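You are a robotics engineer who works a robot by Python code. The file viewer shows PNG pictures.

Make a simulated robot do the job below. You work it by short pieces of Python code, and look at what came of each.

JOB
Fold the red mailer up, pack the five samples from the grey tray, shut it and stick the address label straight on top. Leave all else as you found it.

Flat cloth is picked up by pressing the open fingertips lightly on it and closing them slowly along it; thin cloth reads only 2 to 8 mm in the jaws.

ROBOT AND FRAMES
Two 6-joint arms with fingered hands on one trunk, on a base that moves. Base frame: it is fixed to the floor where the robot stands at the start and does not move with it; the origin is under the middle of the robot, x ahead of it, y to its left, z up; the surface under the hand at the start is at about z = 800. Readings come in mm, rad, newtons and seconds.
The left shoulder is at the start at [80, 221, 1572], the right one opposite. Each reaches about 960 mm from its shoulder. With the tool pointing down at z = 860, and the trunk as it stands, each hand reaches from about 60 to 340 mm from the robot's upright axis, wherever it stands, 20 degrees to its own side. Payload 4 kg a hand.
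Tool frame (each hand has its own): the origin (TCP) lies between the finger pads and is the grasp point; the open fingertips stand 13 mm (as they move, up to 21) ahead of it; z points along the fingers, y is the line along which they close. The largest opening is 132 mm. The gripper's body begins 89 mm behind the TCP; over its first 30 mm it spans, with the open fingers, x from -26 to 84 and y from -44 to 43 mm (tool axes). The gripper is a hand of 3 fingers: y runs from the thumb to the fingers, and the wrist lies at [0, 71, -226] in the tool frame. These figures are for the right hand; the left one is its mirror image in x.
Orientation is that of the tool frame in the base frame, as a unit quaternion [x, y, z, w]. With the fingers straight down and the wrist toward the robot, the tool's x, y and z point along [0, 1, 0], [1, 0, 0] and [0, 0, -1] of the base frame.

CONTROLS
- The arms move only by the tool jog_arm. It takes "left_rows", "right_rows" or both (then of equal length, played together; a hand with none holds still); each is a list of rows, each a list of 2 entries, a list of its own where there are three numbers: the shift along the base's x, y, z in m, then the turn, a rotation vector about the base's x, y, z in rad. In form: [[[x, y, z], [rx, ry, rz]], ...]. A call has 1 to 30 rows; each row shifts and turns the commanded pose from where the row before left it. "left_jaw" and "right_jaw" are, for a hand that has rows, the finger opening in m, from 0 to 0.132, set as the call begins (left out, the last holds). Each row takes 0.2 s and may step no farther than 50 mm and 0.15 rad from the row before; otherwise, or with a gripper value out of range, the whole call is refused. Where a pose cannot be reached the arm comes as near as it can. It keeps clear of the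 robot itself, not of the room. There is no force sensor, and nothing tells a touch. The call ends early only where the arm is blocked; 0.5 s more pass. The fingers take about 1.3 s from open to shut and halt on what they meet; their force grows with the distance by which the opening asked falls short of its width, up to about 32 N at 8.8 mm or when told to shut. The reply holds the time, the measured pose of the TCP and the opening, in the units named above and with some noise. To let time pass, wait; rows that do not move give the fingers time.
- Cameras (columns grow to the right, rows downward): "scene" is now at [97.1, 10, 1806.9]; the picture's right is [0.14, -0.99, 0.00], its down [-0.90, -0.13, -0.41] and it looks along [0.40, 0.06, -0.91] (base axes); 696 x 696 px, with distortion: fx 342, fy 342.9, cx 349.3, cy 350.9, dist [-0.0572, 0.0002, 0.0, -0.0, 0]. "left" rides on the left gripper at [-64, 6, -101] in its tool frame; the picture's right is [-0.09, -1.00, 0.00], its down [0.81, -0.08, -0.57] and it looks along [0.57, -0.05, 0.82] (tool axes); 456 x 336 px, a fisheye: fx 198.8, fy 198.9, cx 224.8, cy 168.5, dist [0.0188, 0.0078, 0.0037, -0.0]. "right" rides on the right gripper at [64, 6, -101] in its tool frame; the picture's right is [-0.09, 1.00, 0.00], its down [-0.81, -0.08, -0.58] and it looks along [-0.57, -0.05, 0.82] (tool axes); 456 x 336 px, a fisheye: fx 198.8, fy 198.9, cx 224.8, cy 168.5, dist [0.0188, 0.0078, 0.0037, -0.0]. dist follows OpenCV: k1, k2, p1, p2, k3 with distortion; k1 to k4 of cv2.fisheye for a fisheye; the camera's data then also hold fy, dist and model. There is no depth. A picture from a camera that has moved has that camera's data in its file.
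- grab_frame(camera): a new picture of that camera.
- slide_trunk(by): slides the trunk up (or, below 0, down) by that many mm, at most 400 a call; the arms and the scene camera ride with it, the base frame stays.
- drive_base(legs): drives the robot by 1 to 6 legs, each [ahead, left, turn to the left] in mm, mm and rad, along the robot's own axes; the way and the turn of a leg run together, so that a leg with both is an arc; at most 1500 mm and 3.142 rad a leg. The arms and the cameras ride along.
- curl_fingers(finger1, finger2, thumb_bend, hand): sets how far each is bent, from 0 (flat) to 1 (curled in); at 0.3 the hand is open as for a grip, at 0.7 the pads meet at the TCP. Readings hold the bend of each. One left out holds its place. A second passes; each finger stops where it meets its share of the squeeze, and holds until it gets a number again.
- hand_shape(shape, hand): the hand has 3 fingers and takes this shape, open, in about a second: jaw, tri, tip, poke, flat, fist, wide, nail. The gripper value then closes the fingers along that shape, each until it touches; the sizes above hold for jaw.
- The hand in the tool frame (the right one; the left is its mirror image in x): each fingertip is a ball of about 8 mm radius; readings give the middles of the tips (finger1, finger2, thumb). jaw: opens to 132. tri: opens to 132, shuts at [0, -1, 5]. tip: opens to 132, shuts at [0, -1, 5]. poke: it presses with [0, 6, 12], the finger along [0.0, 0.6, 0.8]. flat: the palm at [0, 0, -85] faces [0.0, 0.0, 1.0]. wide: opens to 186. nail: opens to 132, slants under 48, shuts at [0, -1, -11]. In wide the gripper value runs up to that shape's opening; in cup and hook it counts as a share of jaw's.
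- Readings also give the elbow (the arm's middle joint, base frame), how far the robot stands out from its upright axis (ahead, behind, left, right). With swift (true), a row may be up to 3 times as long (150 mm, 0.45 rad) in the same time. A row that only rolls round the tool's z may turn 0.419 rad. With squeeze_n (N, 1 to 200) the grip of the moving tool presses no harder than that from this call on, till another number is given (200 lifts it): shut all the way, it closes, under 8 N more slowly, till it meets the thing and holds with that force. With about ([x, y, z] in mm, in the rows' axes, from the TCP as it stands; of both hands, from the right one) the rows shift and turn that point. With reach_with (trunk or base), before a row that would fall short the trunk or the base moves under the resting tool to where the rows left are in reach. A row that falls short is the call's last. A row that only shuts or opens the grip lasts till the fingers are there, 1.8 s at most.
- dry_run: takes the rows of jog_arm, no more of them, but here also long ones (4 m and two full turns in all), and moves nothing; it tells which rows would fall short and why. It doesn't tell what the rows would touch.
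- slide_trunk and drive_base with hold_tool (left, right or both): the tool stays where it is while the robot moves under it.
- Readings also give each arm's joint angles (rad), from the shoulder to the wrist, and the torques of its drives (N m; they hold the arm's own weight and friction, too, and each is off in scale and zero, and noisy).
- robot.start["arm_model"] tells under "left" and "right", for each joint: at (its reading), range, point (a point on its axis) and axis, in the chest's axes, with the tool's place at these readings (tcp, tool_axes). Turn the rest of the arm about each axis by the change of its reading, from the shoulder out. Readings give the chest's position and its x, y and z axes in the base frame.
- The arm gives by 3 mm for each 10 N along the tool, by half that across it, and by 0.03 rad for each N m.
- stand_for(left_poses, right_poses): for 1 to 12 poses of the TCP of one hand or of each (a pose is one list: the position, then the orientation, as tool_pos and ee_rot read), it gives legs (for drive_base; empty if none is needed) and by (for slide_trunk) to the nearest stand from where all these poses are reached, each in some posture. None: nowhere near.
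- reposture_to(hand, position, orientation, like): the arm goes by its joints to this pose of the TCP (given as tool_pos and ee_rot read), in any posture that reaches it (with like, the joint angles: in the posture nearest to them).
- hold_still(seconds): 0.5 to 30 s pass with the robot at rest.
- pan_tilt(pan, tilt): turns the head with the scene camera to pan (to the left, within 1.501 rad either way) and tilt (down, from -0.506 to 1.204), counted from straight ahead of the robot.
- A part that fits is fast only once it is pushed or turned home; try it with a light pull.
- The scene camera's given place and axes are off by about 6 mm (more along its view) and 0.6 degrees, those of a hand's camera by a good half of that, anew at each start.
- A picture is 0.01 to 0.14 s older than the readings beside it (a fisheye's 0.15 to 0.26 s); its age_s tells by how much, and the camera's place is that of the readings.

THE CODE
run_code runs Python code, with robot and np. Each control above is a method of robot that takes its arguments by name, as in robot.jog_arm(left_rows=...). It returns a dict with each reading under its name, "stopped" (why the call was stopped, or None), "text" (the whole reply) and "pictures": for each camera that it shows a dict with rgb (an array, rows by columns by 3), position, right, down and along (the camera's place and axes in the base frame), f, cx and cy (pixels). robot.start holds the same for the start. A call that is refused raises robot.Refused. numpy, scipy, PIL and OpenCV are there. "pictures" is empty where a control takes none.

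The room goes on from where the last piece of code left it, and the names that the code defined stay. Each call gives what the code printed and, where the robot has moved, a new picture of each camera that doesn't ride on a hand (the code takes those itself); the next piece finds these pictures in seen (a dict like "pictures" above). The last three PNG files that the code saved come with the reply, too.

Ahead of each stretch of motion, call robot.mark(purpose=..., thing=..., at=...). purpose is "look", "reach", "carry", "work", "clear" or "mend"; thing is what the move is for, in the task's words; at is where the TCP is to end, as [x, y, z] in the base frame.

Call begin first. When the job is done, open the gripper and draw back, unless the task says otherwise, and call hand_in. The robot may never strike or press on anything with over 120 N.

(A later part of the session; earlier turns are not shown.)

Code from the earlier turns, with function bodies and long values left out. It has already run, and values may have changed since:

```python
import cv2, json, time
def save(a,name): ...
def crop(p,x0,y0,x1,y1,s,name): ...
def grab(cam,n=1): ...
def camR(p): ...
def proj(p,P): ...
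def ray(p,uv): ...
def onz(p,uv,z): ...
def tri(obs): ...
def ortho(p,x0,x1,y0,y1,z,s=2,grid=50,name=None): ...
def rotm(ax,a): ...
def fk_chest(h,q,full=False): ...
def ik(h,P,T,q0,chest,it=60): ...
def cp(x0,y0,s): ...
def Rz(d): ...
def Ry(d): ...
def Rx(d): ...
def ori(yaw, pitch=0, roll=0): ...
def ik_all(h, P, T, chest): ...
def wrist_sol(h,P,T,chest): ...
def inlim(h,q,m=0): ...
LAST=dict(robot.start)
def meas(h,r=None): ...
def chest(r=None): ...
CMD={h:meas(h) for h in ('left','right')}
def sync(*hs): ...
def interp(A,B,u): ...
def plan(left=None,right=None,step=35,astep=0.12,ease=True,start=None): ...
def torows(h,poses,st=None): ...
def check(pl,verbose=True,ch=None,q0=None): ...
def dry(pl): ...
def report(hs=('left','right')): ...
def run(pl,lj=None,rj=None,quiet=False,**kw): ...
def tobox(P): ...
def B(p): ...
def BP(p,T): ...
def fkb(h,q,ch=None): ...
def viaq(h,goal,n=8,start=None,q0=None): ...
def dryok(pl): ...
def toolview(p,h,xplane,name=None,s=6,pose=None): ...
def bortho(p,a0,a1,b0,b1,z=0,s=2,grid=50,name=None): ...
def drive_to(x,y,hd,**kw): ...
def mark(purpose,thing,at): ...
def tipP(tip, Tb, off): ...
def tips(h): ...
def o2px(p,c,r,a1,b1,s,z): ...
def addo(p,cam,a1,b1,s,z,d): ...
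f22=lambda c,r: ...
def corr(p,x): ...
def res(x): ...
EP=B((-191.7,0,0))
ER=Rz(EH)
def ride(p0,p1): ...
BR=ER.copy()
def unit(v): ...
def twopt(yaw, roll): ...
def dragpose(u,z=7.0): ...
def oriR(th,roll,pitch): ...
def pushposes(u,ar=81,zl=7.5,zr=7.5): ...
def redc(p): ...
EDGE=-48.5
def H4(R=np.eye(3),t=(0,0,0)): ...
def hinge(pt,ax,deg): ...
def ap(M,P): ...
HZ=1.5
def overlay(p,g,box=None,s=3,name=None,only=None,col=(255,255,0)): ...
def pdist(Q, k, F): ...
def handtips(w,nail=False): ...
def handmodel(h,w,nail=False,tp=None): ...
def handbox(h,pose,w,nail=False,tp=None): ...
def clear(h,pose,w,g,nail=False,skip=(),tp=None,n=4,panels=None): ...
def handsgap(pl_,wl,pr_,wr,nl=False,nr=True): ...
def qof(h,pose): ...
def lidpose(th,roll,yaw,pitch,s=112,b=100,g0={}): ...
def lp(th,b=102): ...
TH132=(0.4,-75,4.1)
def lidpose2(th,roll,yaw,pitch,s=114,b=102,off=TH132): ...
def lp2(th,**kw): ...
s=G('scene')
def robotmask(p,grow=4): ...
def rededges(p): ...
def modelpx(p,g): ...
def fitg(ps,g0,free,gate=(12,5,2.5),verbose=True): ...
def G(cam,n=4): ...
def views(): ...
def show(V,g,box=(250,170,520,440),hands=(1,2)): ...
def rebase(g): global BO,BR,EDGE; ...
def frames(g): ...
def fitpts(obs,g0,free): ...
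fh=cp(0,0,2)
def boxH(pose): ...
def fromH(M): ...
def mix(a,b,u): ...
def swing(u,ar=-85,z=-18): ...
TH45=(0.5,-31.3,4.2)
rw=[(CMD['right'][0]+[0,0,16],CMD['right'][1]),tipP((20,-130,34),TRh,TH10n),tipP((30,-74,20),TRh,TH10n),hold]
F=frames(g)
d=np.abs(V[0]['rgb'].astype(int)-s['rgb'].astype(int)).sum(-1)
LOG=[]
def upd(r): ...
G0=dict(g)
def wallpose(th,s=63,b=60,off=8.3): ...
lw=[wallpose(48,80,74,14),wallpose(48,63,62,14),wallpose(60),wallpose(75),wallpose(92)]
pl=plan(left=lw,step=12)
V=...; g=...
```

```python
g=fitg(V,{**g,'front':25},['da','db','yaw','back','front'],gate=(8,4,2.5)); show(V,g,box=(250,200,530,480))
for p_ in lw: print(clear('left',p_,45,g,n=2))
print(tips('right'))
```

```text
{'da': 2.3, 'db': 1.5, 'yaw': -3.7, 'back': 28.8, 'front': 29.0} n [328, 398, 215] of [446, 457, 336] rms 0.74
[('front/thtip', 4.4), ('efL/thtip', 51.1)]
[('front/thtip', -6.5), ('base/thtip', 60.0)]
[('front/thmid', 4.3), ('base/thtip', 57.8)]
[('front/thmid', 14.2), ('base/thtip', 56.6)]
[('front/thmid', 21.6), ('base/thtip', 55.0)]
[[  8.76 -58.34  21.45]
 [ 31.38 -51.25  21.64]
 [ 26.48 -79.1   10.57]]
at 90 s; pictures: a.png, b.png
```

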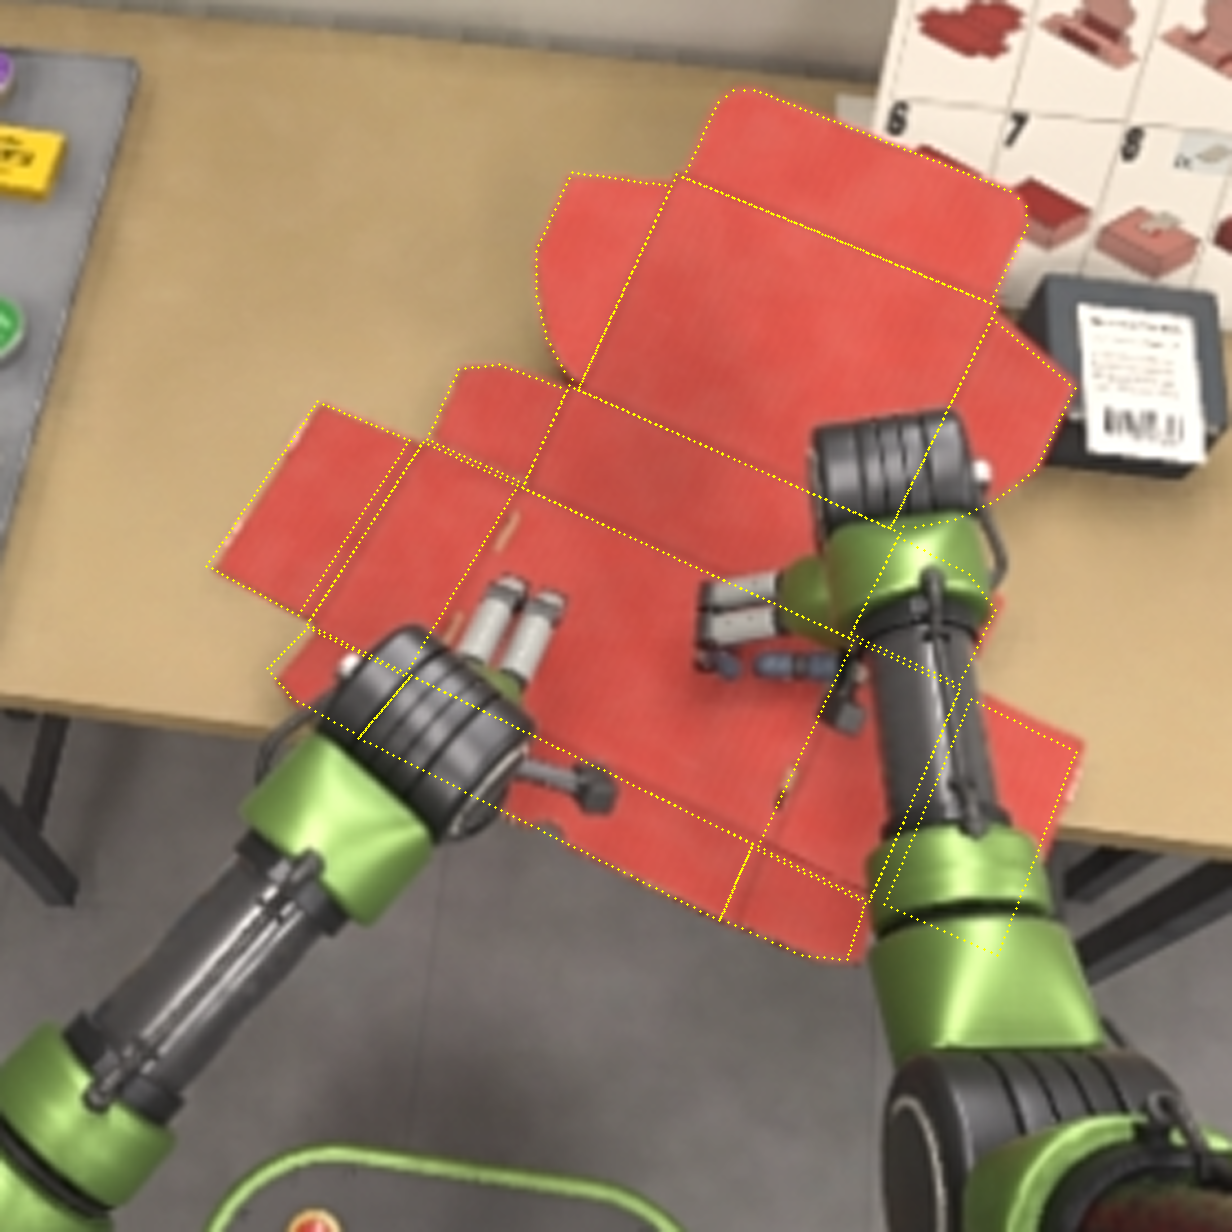

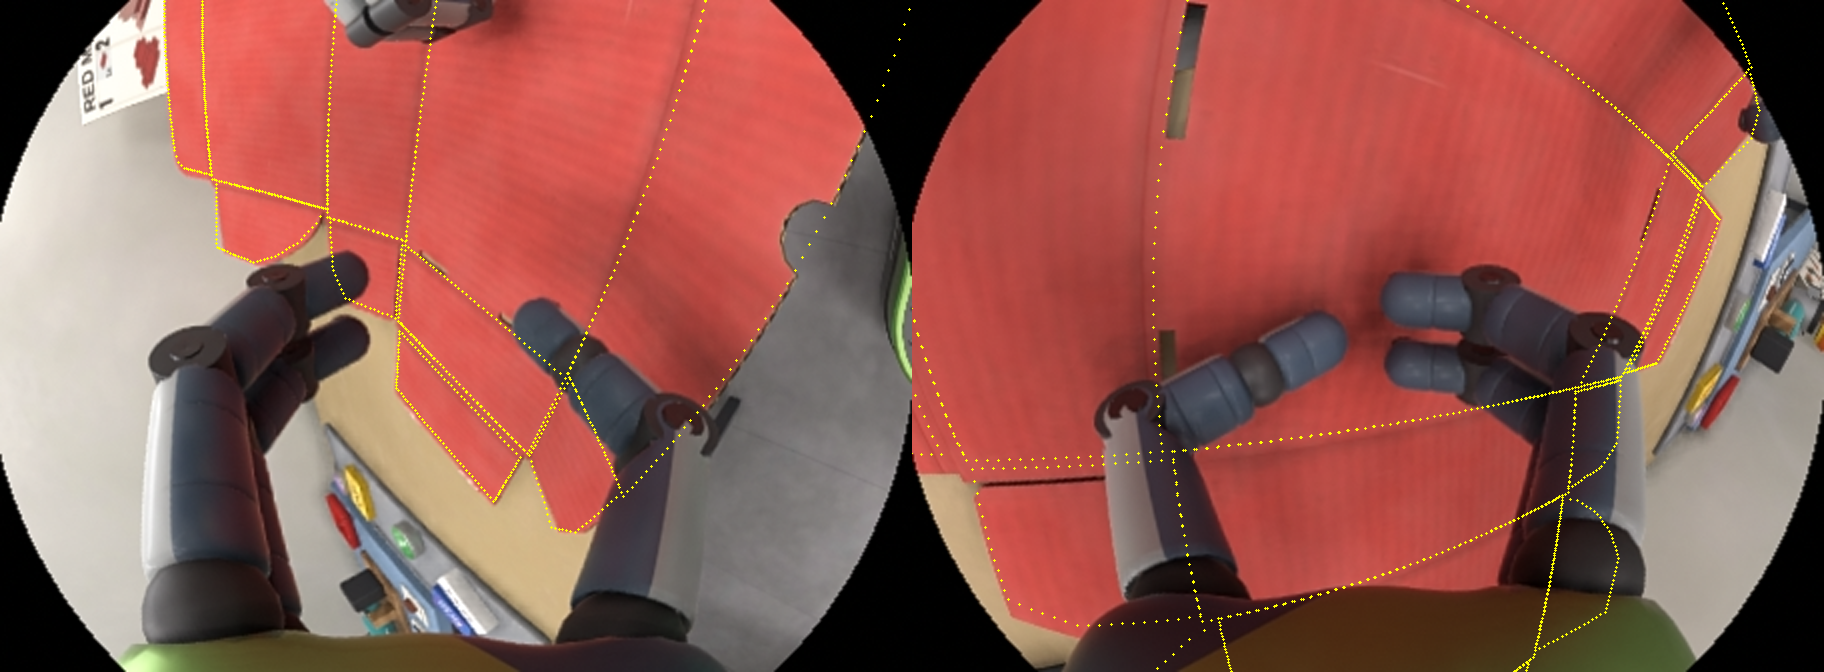

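```python
rebase(g); G0=dict(g)
def wallpose(th,s=60,b=48,off=8.3):
    F=frames({'front':th}); tip=ap(F['front'],(-80-s,b,-off))
    return tipP(tip,ori(2,np.interp(th,[0,40,90,130,160],[56,56,52,42,32])),TH45)
Tw=ori(2,56)
lw=[tipP((-150,52,62),Tw,TH45),tipP((-172,48,45),Tw,TH45),tipP((-170,48,18),Tw,TH45),tipP((-138,48,17),Tw,TH45)]
rw=[CMD['right'],CMD['right'],(CMD['right'][0]-[0,0,2.5],CMD['right'][1]),(CMD['right'][0]-[0,0,5],CMD['right'][1])]
pl=plan(left=lw,right=rw,step=[30,20,18,15])
for p_ in pl['left']: print(clear('left',p_,45,g,n=2))
print(handsgap(wallpose(155),45,meas('right'),10))
if check(pl):
    mark('mend','front wall of the mailer',lw[-1][0]); run(pl)
    pl=plan(left=[wallpose(t) for t in (32,45,60,75)],step=14)
    mark('work','front wall of the mailer',wallpose(155)[0]); run(pl); print(tips('left')[2],LAST['left_fingertips']); report(('right',))
    V=views(); g=fitg(V,{**g,'front':74},['da','db','yaw','back','front'],gate=(8,4,2.5)); show(V,g,box=(250,200,530,480))
```

```text
[('front/thmid', 19.3), ('base/thtip', 58.8)]
[('front/thtip', 15.4), ('efL/thtip', 64.6)]
[('front/thtip', 12.0), ('efL/thtip', 65.3)]
[('front/thtip', 16.8), ('efL/thtip', 69.2)]
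[('front/thtip', 18.5), ('efL/f2tip', 62.5)]
[('front/thtip', 15.5), ('efL/f2tip', 60.9)]
[('front/thtip', 8.5), ('base/thtip', 57.5)]
[('front/thtip', 5.0), ('base/thtip', 50.2)]
(44, 'f1tip', 'f2mid')
left 8 rows; q end [-0.63 -0.35  1.84 -0.09 -1.23  0.33] min [-0.67 -0.45  1.84 -0.1  -1.46  0.32] max [-0.59 -0.25  2.   -0.07 -1.21  0.37] maxdq 0.10  
right 8 rows; q end [-0.15  0.18  1.31 -0.24 -1.53 -1.41] min [-0.15  0.17  1.31 -0.24 -1.54 -1.41] max [-0.15  0.18  1.33 -0.24 -1.53 -1.41] maxdq 0.01  
left box [-123.1   48.9   45.5] err [0.8 0.9 0.2] rot [-0.1 -0.1  0.2] w 45.0 tq [ 0.    3.69  6.99 -0.43  0.3  -0.09]
right box [ 22.7 -60.8   5. ] err [1.6 0.1 7.2] rot [-0.3 -0.2 -0.4] w 10.1 tq [-0.25  7.35  4.59  0.    0.66  0.36]
left box [-90.9  48.5  83.1] err [-1.3  0.5 -1.4] rot [-0.   0.1  0.1] w 46.2 tq [-0.29  8.7   9.23 -0.23  1.23 -0.28]
[-107.19   48.31   54.28] [[-12.3, 30.3, 5.1], [12.3, 30.8, 4.9], [0.4, -32.8, 4.3]]
right box [ 25.2 -58.8   5.8] err [4.2 2.1 8. ] rot [-0.3 -0.4 -0.3] w 10.4 tq [ 0.43  3.03  1.54 -0.39 -0.57 -0.11]
{'da': 20.4, 'db': 4.2, 'yaw': -2.6, 'back': 28.5, 'front': 49.3} n [181, 604, 185] of [437, 777, 328] rms 0.99
at 95 s; pictures: scene, a.png, b.png
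```

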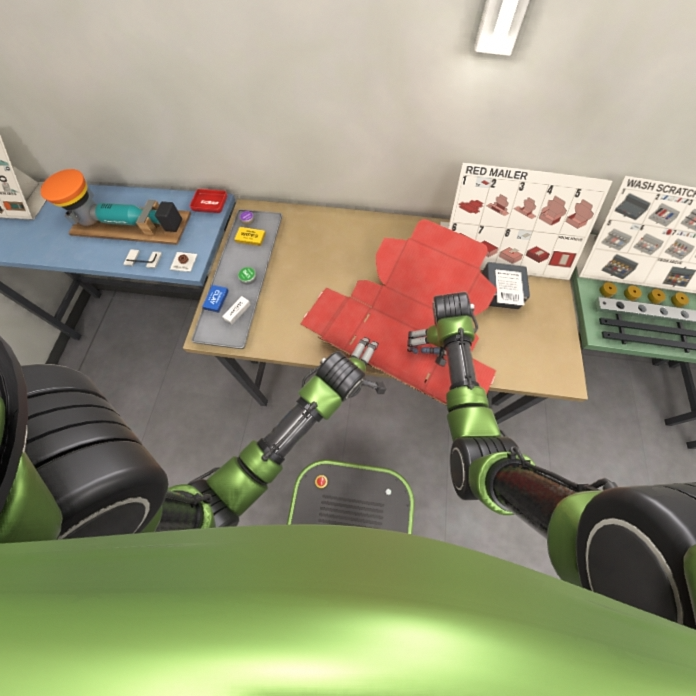

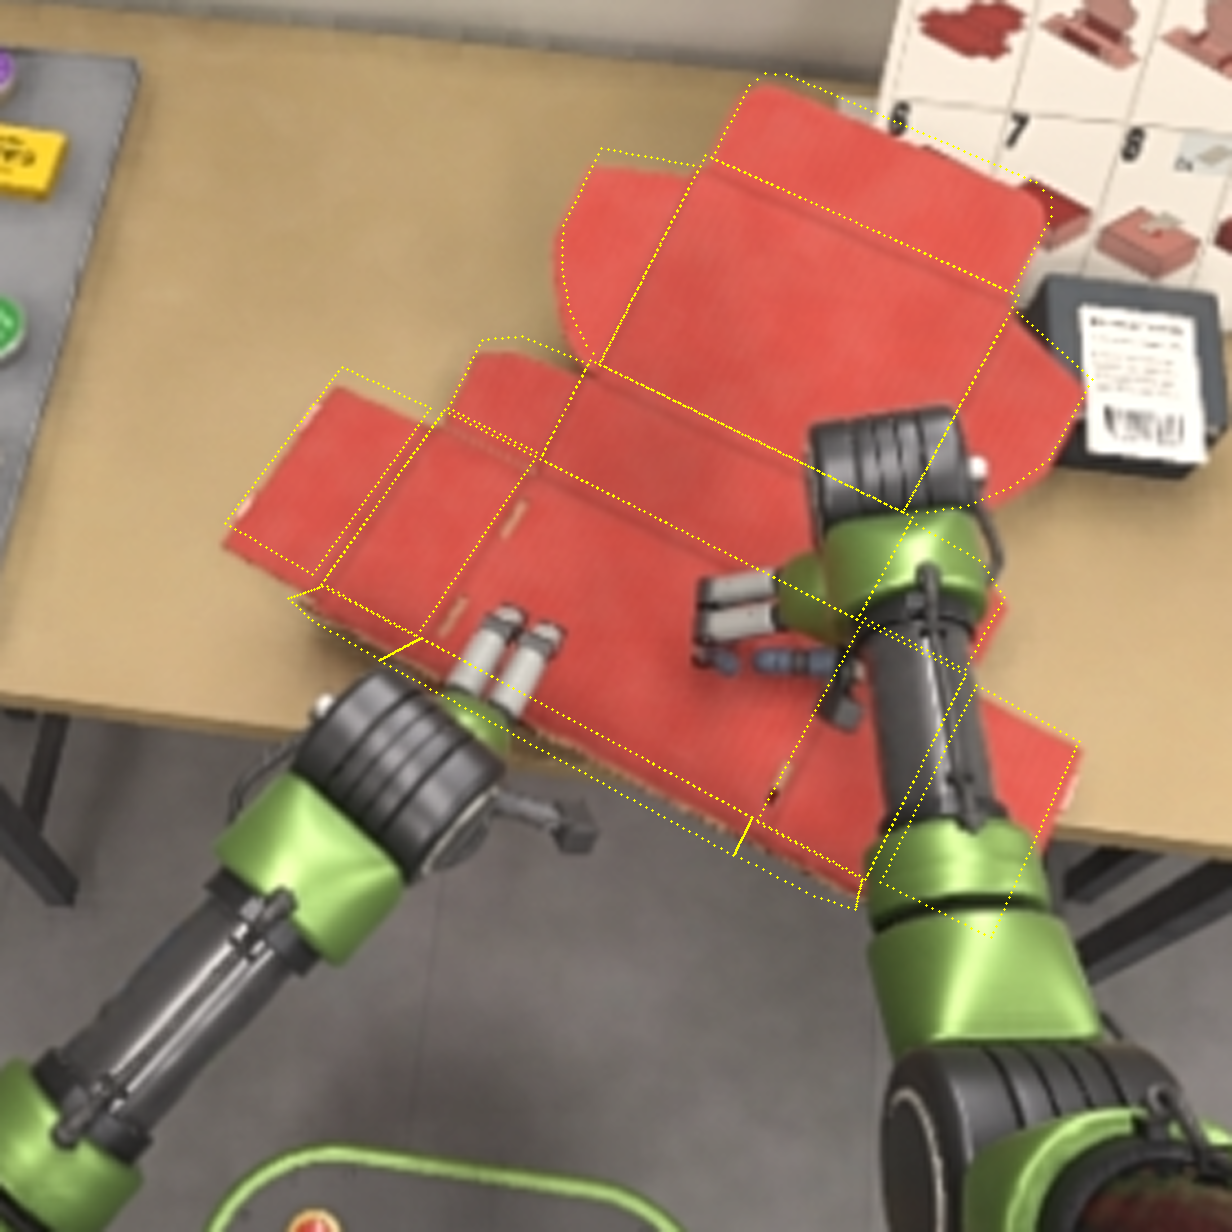

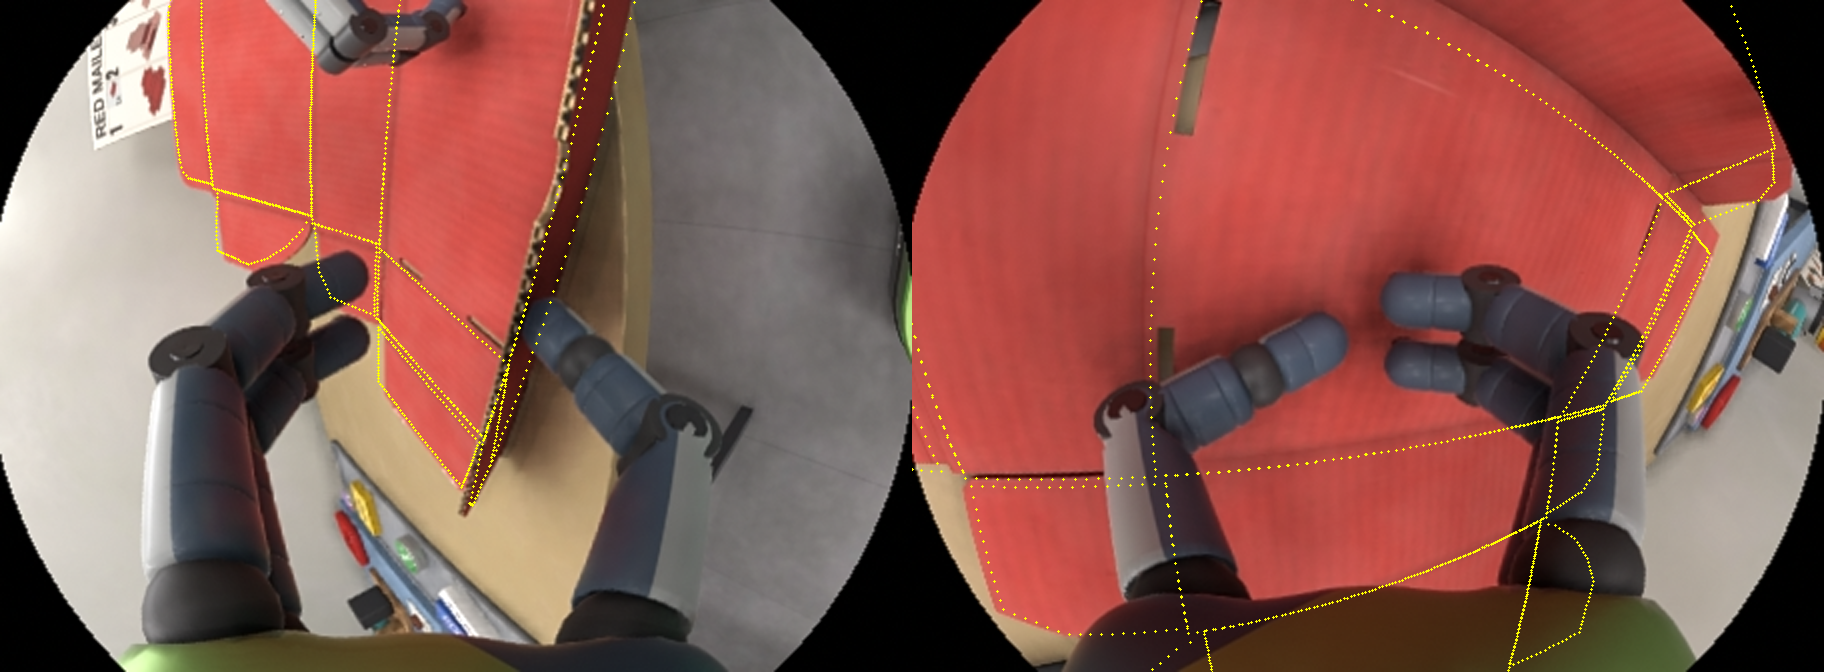

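```python
g=fitg(V,{**g,'da':9,'db':2,'yaw':-2.5,'front':63},['da','db','yaw','back','front'],gate=(4,2.5))
gC=dict(g); F=frames(g)
lw=[wallpose(55,58),wallpose(35,58),tipP((-150,52,18),ori(0,56),TH45),tipP((-178,66,30),ori(-4,56),TH45),tipP((-178,110,85),ori(-20,54),TH45)]
pl=plan(left=lw,step=[14,14,18,25,35])
for p_ in pl['left'][4:]: print(clear('left',p_,45,{**g,'front':42},n=1),clear('left',p_,45,{**g,'front':28},n=1))
if check(pl):
    mark('mend','red mailer',lw[-1][0]); run(pl); report(('right',))
    V=views(); g=fitg(V,{**g,'front':35},['da','db','yaw','back','front','dustL'],gate=(8,4,2.5)); show(V,g,box=(250,200,530,480))
```

```text
{'da': 6.6, 'db': 4.6, 'yaw': -2.5, 'back': 28.5, 'front': 64.7} n [329, 689, 201] of [437, 777, 328] rms 0.78
[('front/f2tip', 11.2)] [('front/thtip', 14.8)]
[('front/f2tip', 22.7)] [('front/thtip', 30.2)]
[('front/thtip', 42.5)] [('front/thtip', 34.3)]
[('front/thtip', 47.6)] [('front/thtip', 46.6)]
[('front/thtip', 53.2)] [('front/thtip', 54.8)]
left 9 rows; q end [-0.15 -0.45  2.12  0.13 -1.46 -0.55] min [-0.62 -0.48  1.86 -0.08 -1.46 -0.55] max [-0.15 -0.27  2.12  0.13 -1.21  0.31] maxdq 0.28  
left box [-162.4  105.2  112.5] err [ 1.7  0.8 -0.3] rot [-0.  -0.1  0.1] w 44.4 tq [-0.25  1.68  7.04 -0.02  0.15 -0.14]
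right box [ 25.2 -58.5   6.3] err [4.2 2.4 8.5] rot [-0.3 -0.5 -0.2] w 10.4 tq [ 1.82  1.25  1.83 -0.81 -0.75 -0.1 ]
{'da': 6.9, 'db': 4.5, 'yaw': -2.4, 'back': 28.2, 'front': 31.6, 'dustL': 32.0} n [347, 336, 201] of [465, 336, 314] rms 0.70
at 98 s; pictures: scene, a.png, b.png
```

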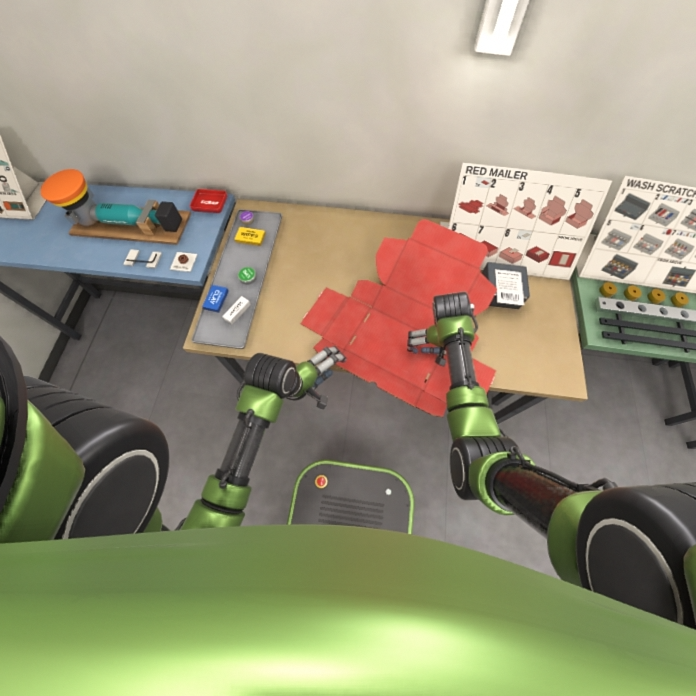

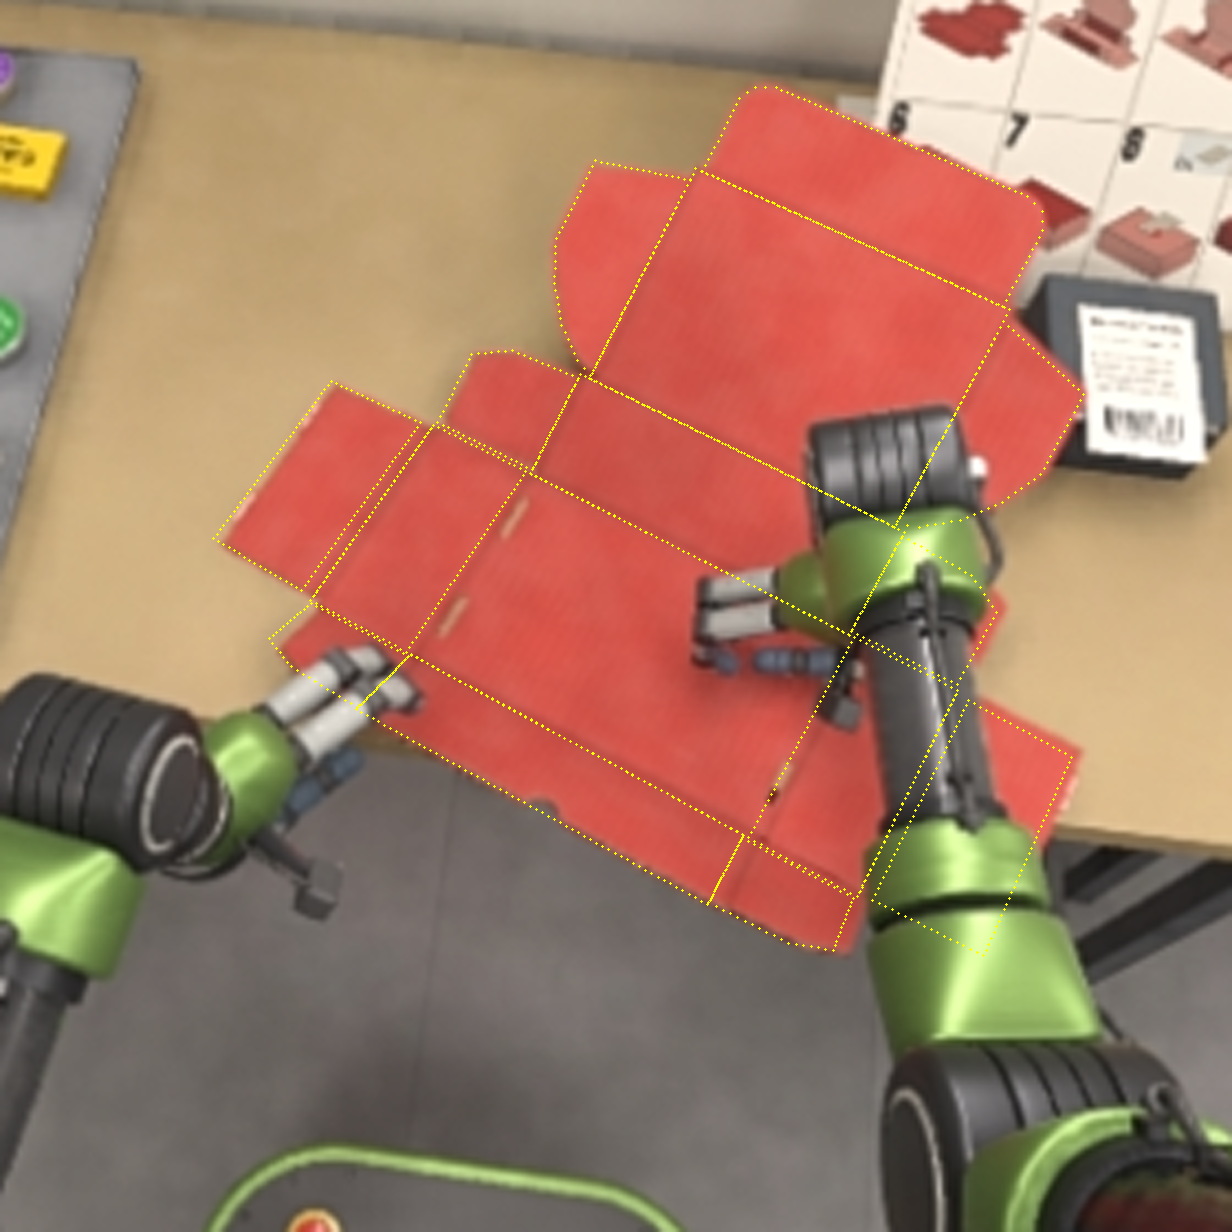

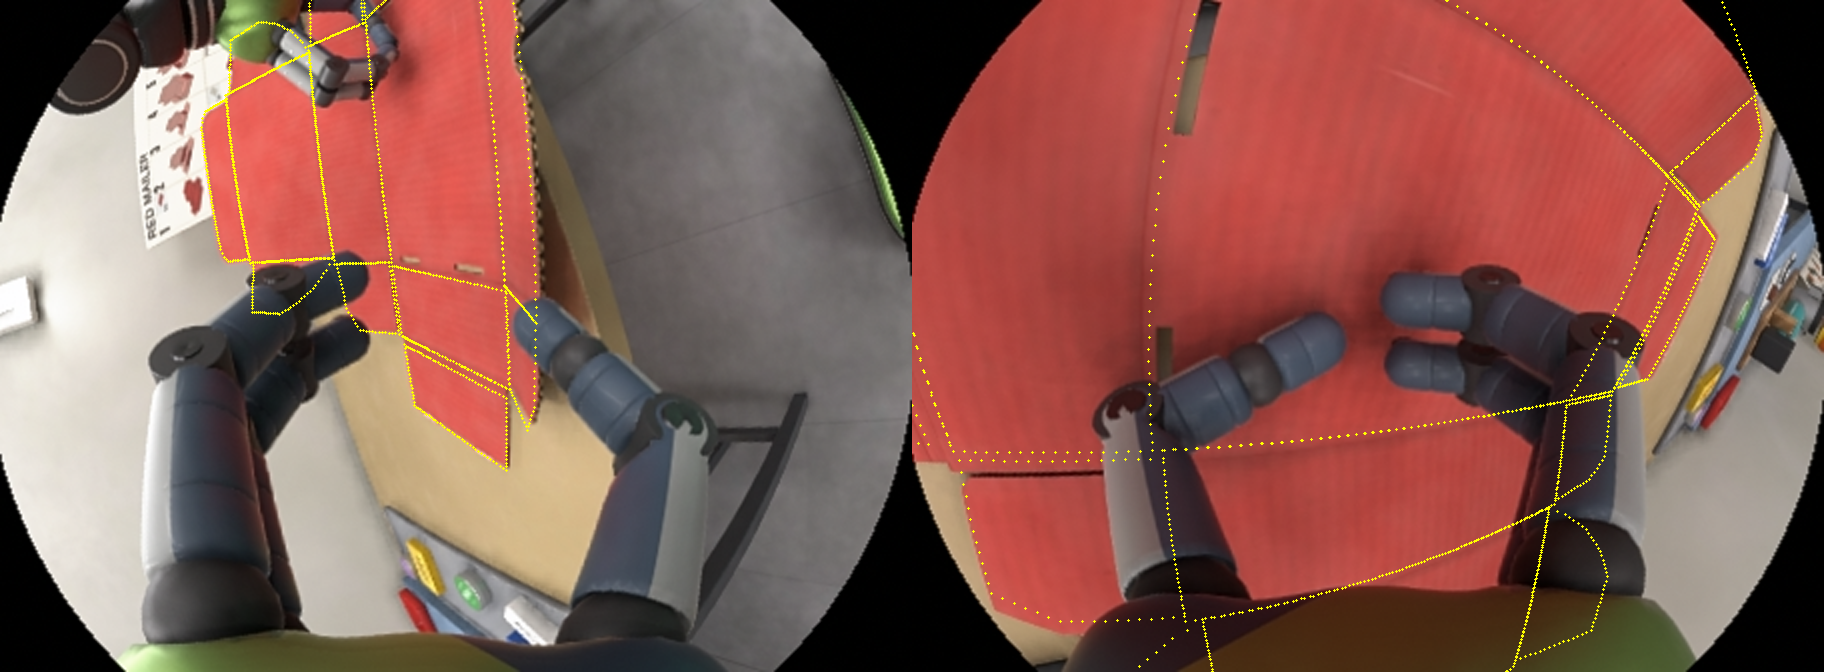

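```python
rebase(g); G0=dict(g)
YT=np.degrees(np.arctan2((ER.T@BR)[1,0],(ER.T@BR)[0,0])); print('yaw to table',YT)
piv=tips('right')[2]*[1,1,0]; print(piv,((B(piv)-EP)@ER)[0])
F=frames(g); pin=ap(F['front'],(-80-60,92,HZ)); Tp=ori(-3,90-g['front'])
def about(pose,pivb,deg):
    Rr=Rz(deg); c=B(pivb); return (c+Rr@(pose[0]-c),Rr@pose[1])
gp=tipP(pin,Tp,(0,0,4.5)); pre=(gp[0]-gp[1][:,2]*45,gp[1])
pl=plan(left=[pre,gp],right=[CMD['right'],(CMD['right'][0]+[0,0,5.5],CMD['right'][1])],step=[30,18])
for p_ in pl['left']: print(clear('left',p_,45,g,n=2))
pl2=plan(left=[about(gp,piv,-YT*u) for u in np.linspace(0.2,1,5)],step=18,start={'left':gp})
if check(pl) and check(pl2,q0={'left':qof('left',gp)}):
    mark('mend','red mailer',pl2['left'][-1][0]); run(pl)
    run({'left':[gp]},lj=0,squeeze_n=10); print(LAST['left_fingertips'])
    V=views(); show(V,g,box=(250,200,530,480))
```

```text
yaw to table -22.684533746517502
[ 26.95 -78.58   0.  ] 80.87478543872555
[('front/thtip', 45.6), ('efL/thtip', 52.7)]
[('front/thtip', 34.6), ('efL/thtip', 43.0)]
[('front/f2tip', 31.4), ('efL/f2tip', 35.6)]
[('front/f1tip', 22.6), ('efL/f2tip', 27.5)]
[('front/f1tip', 20.7), ('efL/f2tip', 25.9)]
[('front/f1tip', 20.7), ('efL/f2tip', 26.1)]
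left 6 rows; q end [-0.32 -0.38  1.81  0.04 -1.11 -0.14] min [-0.32 -0.49  1.81  0.04 -1.39 -0.48] max [-0.18 -0.38  2.09  0.12 -1.11 -0.14] maxdq 0.16  
right 6 rows; q end [-0.14  0.18  1.32 -0.24 -1.54 -1.41] min [-0.14  0.18  1.3  -0.24 -1.54 -1.41] max [-0.14  0.18  1.32 -0.24 -1.52 -1.41] maxdq 0.01  
left 7 rows; q end [-0.97 -0.41  1.83 -0.27 -1.24  0.98] min [-0.97 -0.44  1.82 -0.27 -1.24 -0.05] max [-0.37 -0.4   1.85  0.02 -1.1   0.98] maxdq 0.20  
left box [-133.9   91.7   34.9] err [ 1.1 -0.5 -0.4] rot [-0.1 -0.2  0.2] w 44.4 tq [ 0.55  1.75  6.11 -0.19  0.28 -0.07]
right box [ 19.2 -62.7   8.5] err [2.3 2.  5.2] rot [ 0.  -0.3 -0.1] w 10.3 tq [ 1.91  4.7   4.   -0.62 -1.04 -0.23]
left box [-134.1   91.3   34.8] err [ 0.8 -1.  -0.5] rot [-0.1 -0.2  0.2] w 0.6 tq [ 0.34  2.2   7.81 -0.22  0.41  0.01]
[[-12.1, 6.8, 5.4], [12.4, 5.1, 4.7], [0.3, -8.7, 3.1]]
at 102 s; pictures: scene, a.png, b.png
```

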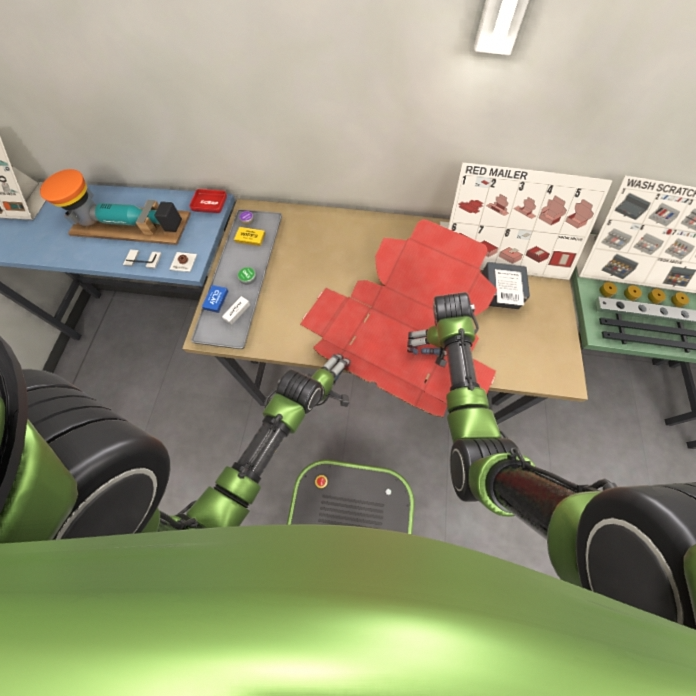

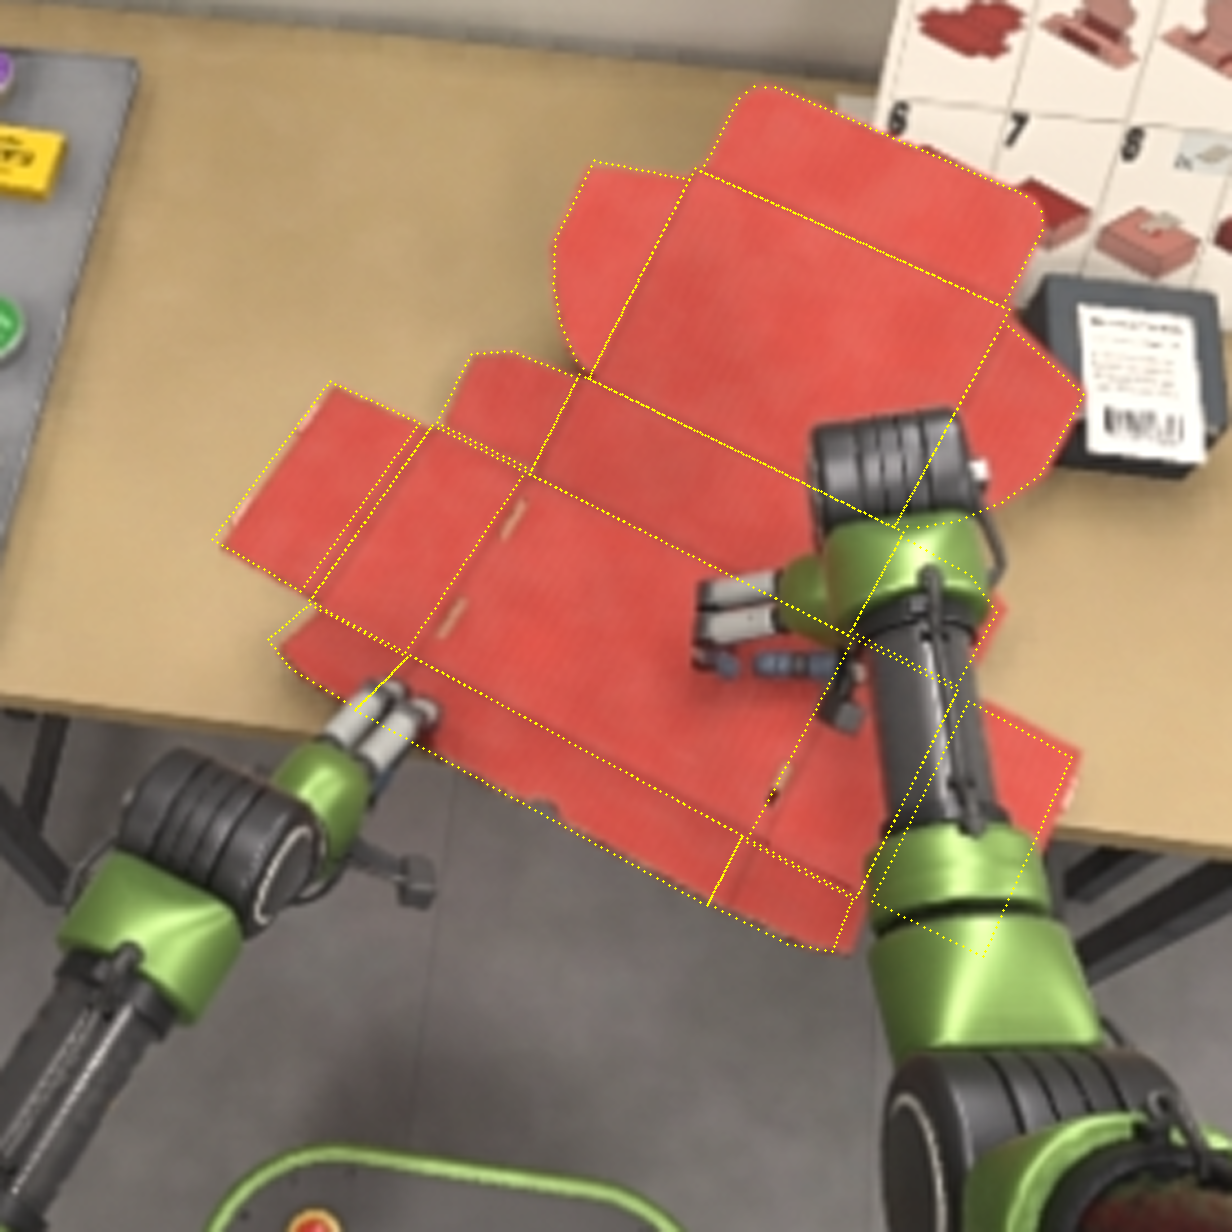

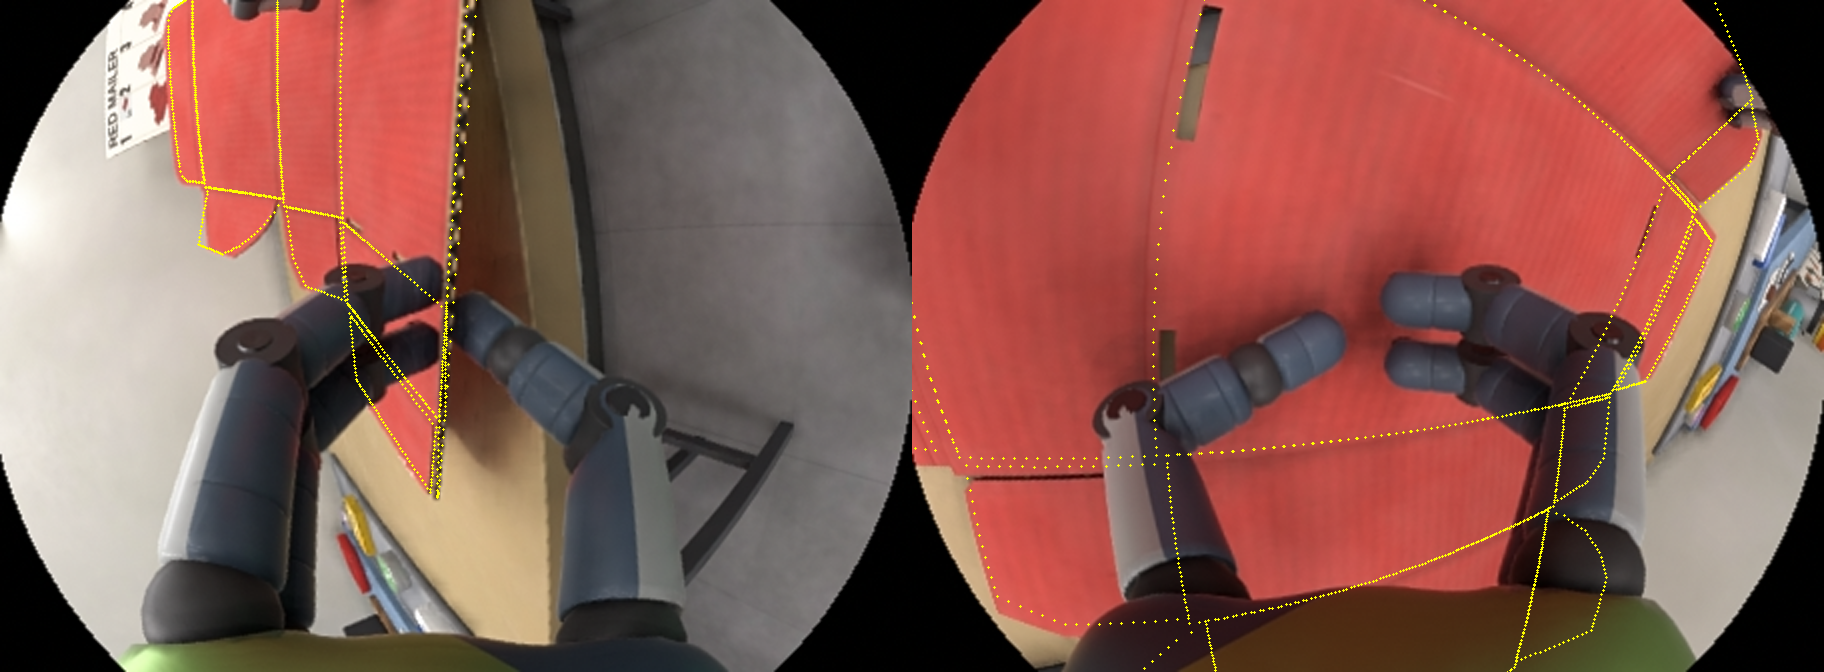

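```python
lw=[gp]+[about(gp,piv,-YT*u) for u in np.linspace(0.2,1,5)]
pl=plan(left=lw,right=[(CMD['right'][0]+[0,0,3.5],CMD['right'][1])],step=[3]+[16]*5)
run(pl)
c=piv+Rz(-YT)@(-piv)
V=views(); g=fitg(V,{**g,'da':c[0],'db':c[1],'yaw':-YT},['da','db','yaw','back','front','dustL'],gate=(10,4,2.5)); print(c); show(V,g,box=(250,200,530,480))
```

```text
left box [-187.9   16.9   35.8] err [0.4 0.4 0.5] rot [ 0.2 -0.1 -0. ] w 0.6 tq [ 0.59  1.95  6.9  -0.49  0.26 -0.13]
right box [ 17.4 -65.5   8.6] err [ 0.5 -0.7  1.8] rot [-0.1  0.3 -0.3] w 9.7 tq [ 0.55 14.16  7.75  0.29  0.08  0.03]
{'da': -33.1, 'db': -28.4, 'yaw': 18.3, 'back': 26.9, 'front': 34.5, 'dustL': 19.9} n [355, 325, 246] of [503, 336, 344] rms 0.68
[-28.22 -16.47   0.  ]
at 105 s; pictures: scene, a.png, b.png
```

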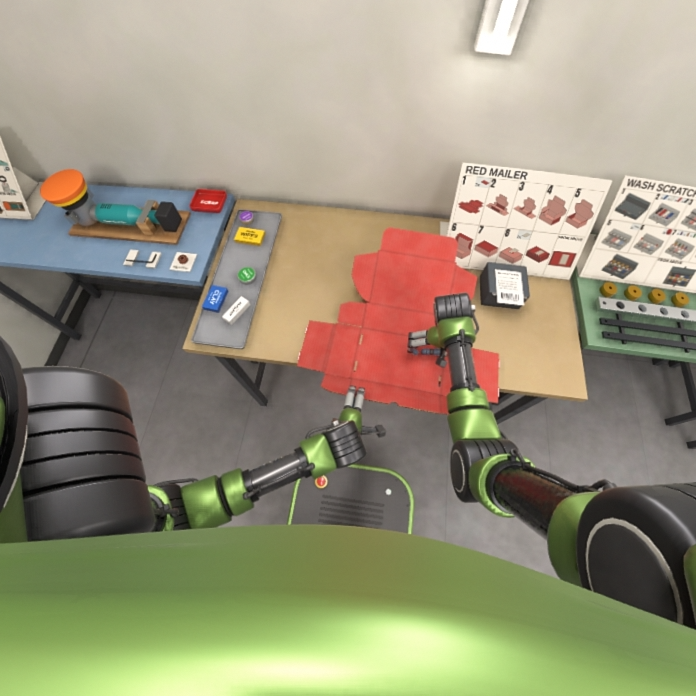

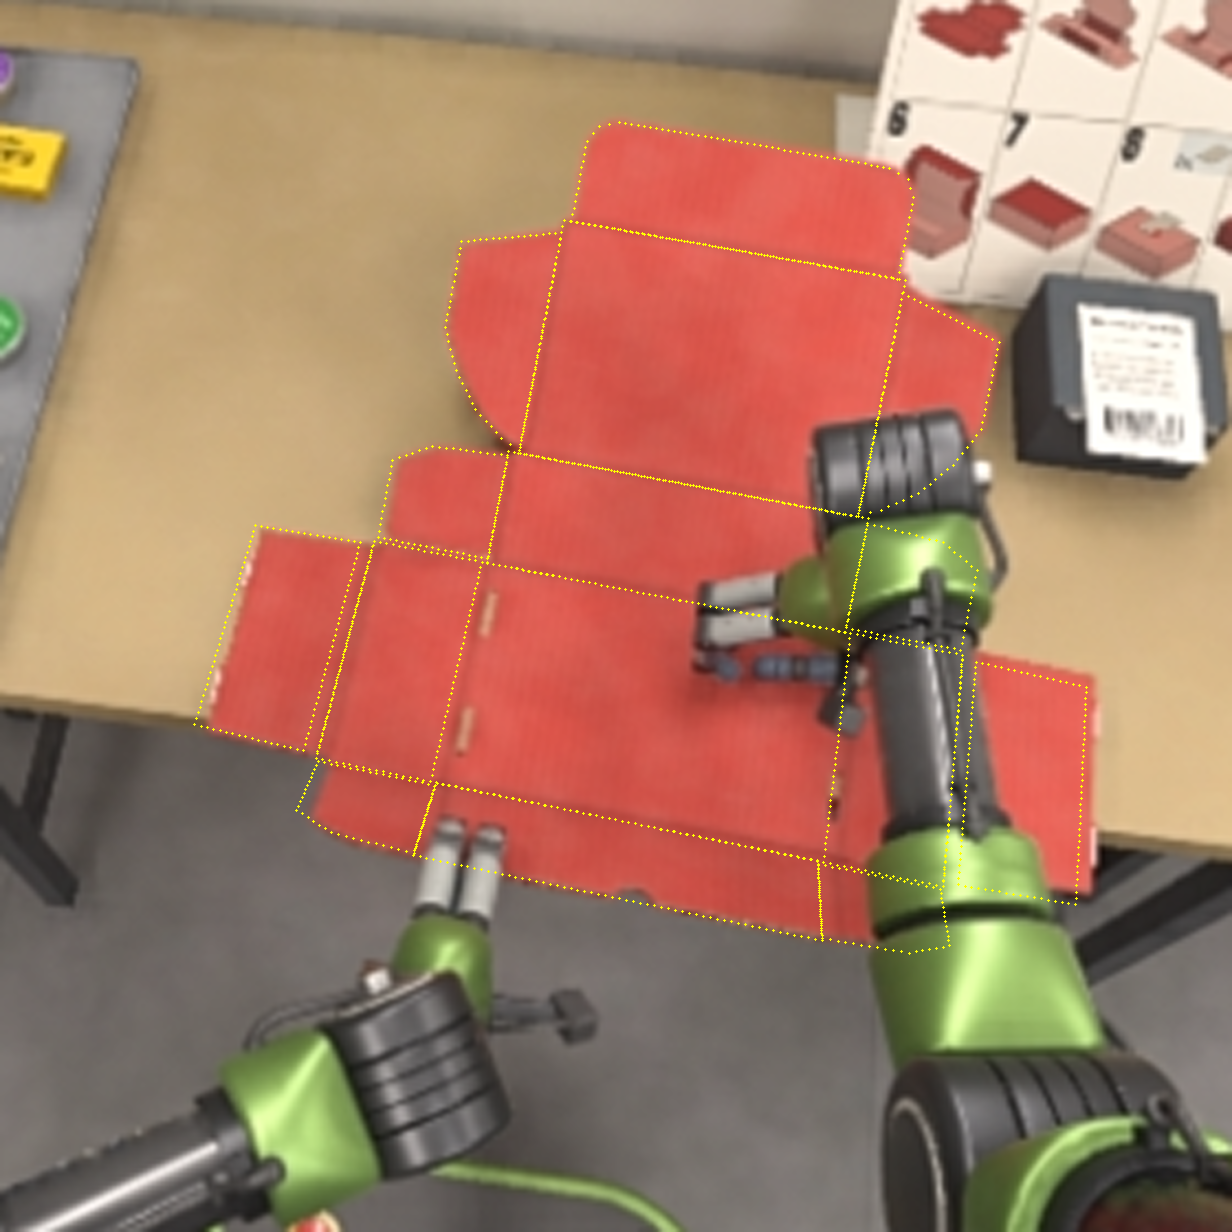

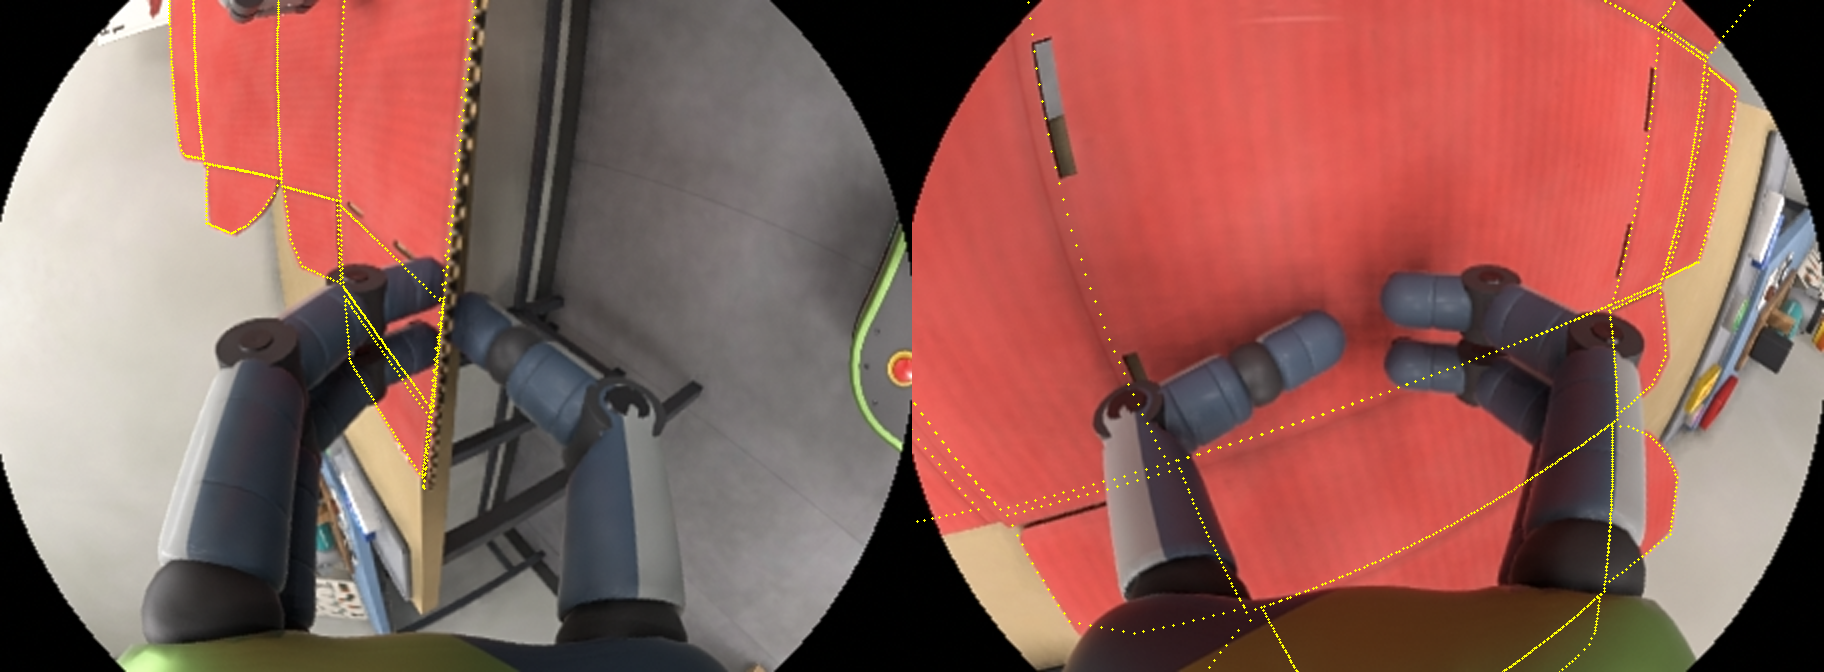

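```python
fs=cp(250,200,4.4)
obs=[(V[0],k,ab,fs(*uv)) for k,ab,uv in [('base',(42,118.6),(489,614)),('base',(-42,118.6),(465,731)),('inR',(74.5,-281),(1096,677)),('inR',(-74.5,-281),(1091,890)),('inL',(74.5,281),(259,528)),('inL',(-74.5,281),(205,724)),('dustR',(283,-180),(997,343))]]
obs+=[(V[2],'base',(-42,-118.6),fh(1055-912,108))]
g=fitpts(obs,g,['da','db','yaw','back']); g=fitg(V,g,['da','db','yaw','back','front'],gate=(3,2)); show(V,g,box=(250,200,530,480))
rebase(g); G0=dict(g)
def yt(): return np.degrees(np.arctan2((ER.T@BR)[1,0],(ER.T@BR)[0,0]))
print(EDGE,yt(),tobox([*LAST['robot x, y, heading'][:2],800]))
```

```text
{'da': -28.1, 'db': -32.8, 'yaw': 19.1, 'back': 22.1} [0.5 0.7 0.6 1.2 0.6 0.7 0.6 2.7]
{'da': -28.1, 'db': -33.4, 'yaw': 19.6, 'back': 26.6, 'front': 32.7} n [386, 330, 194] of [503, 336, 344] rms 0.48
-47.99360858990262 -3.050345534912671 [-488.54   52.13    0.  ]
at 105 s; pictures: a.png, b.png
```

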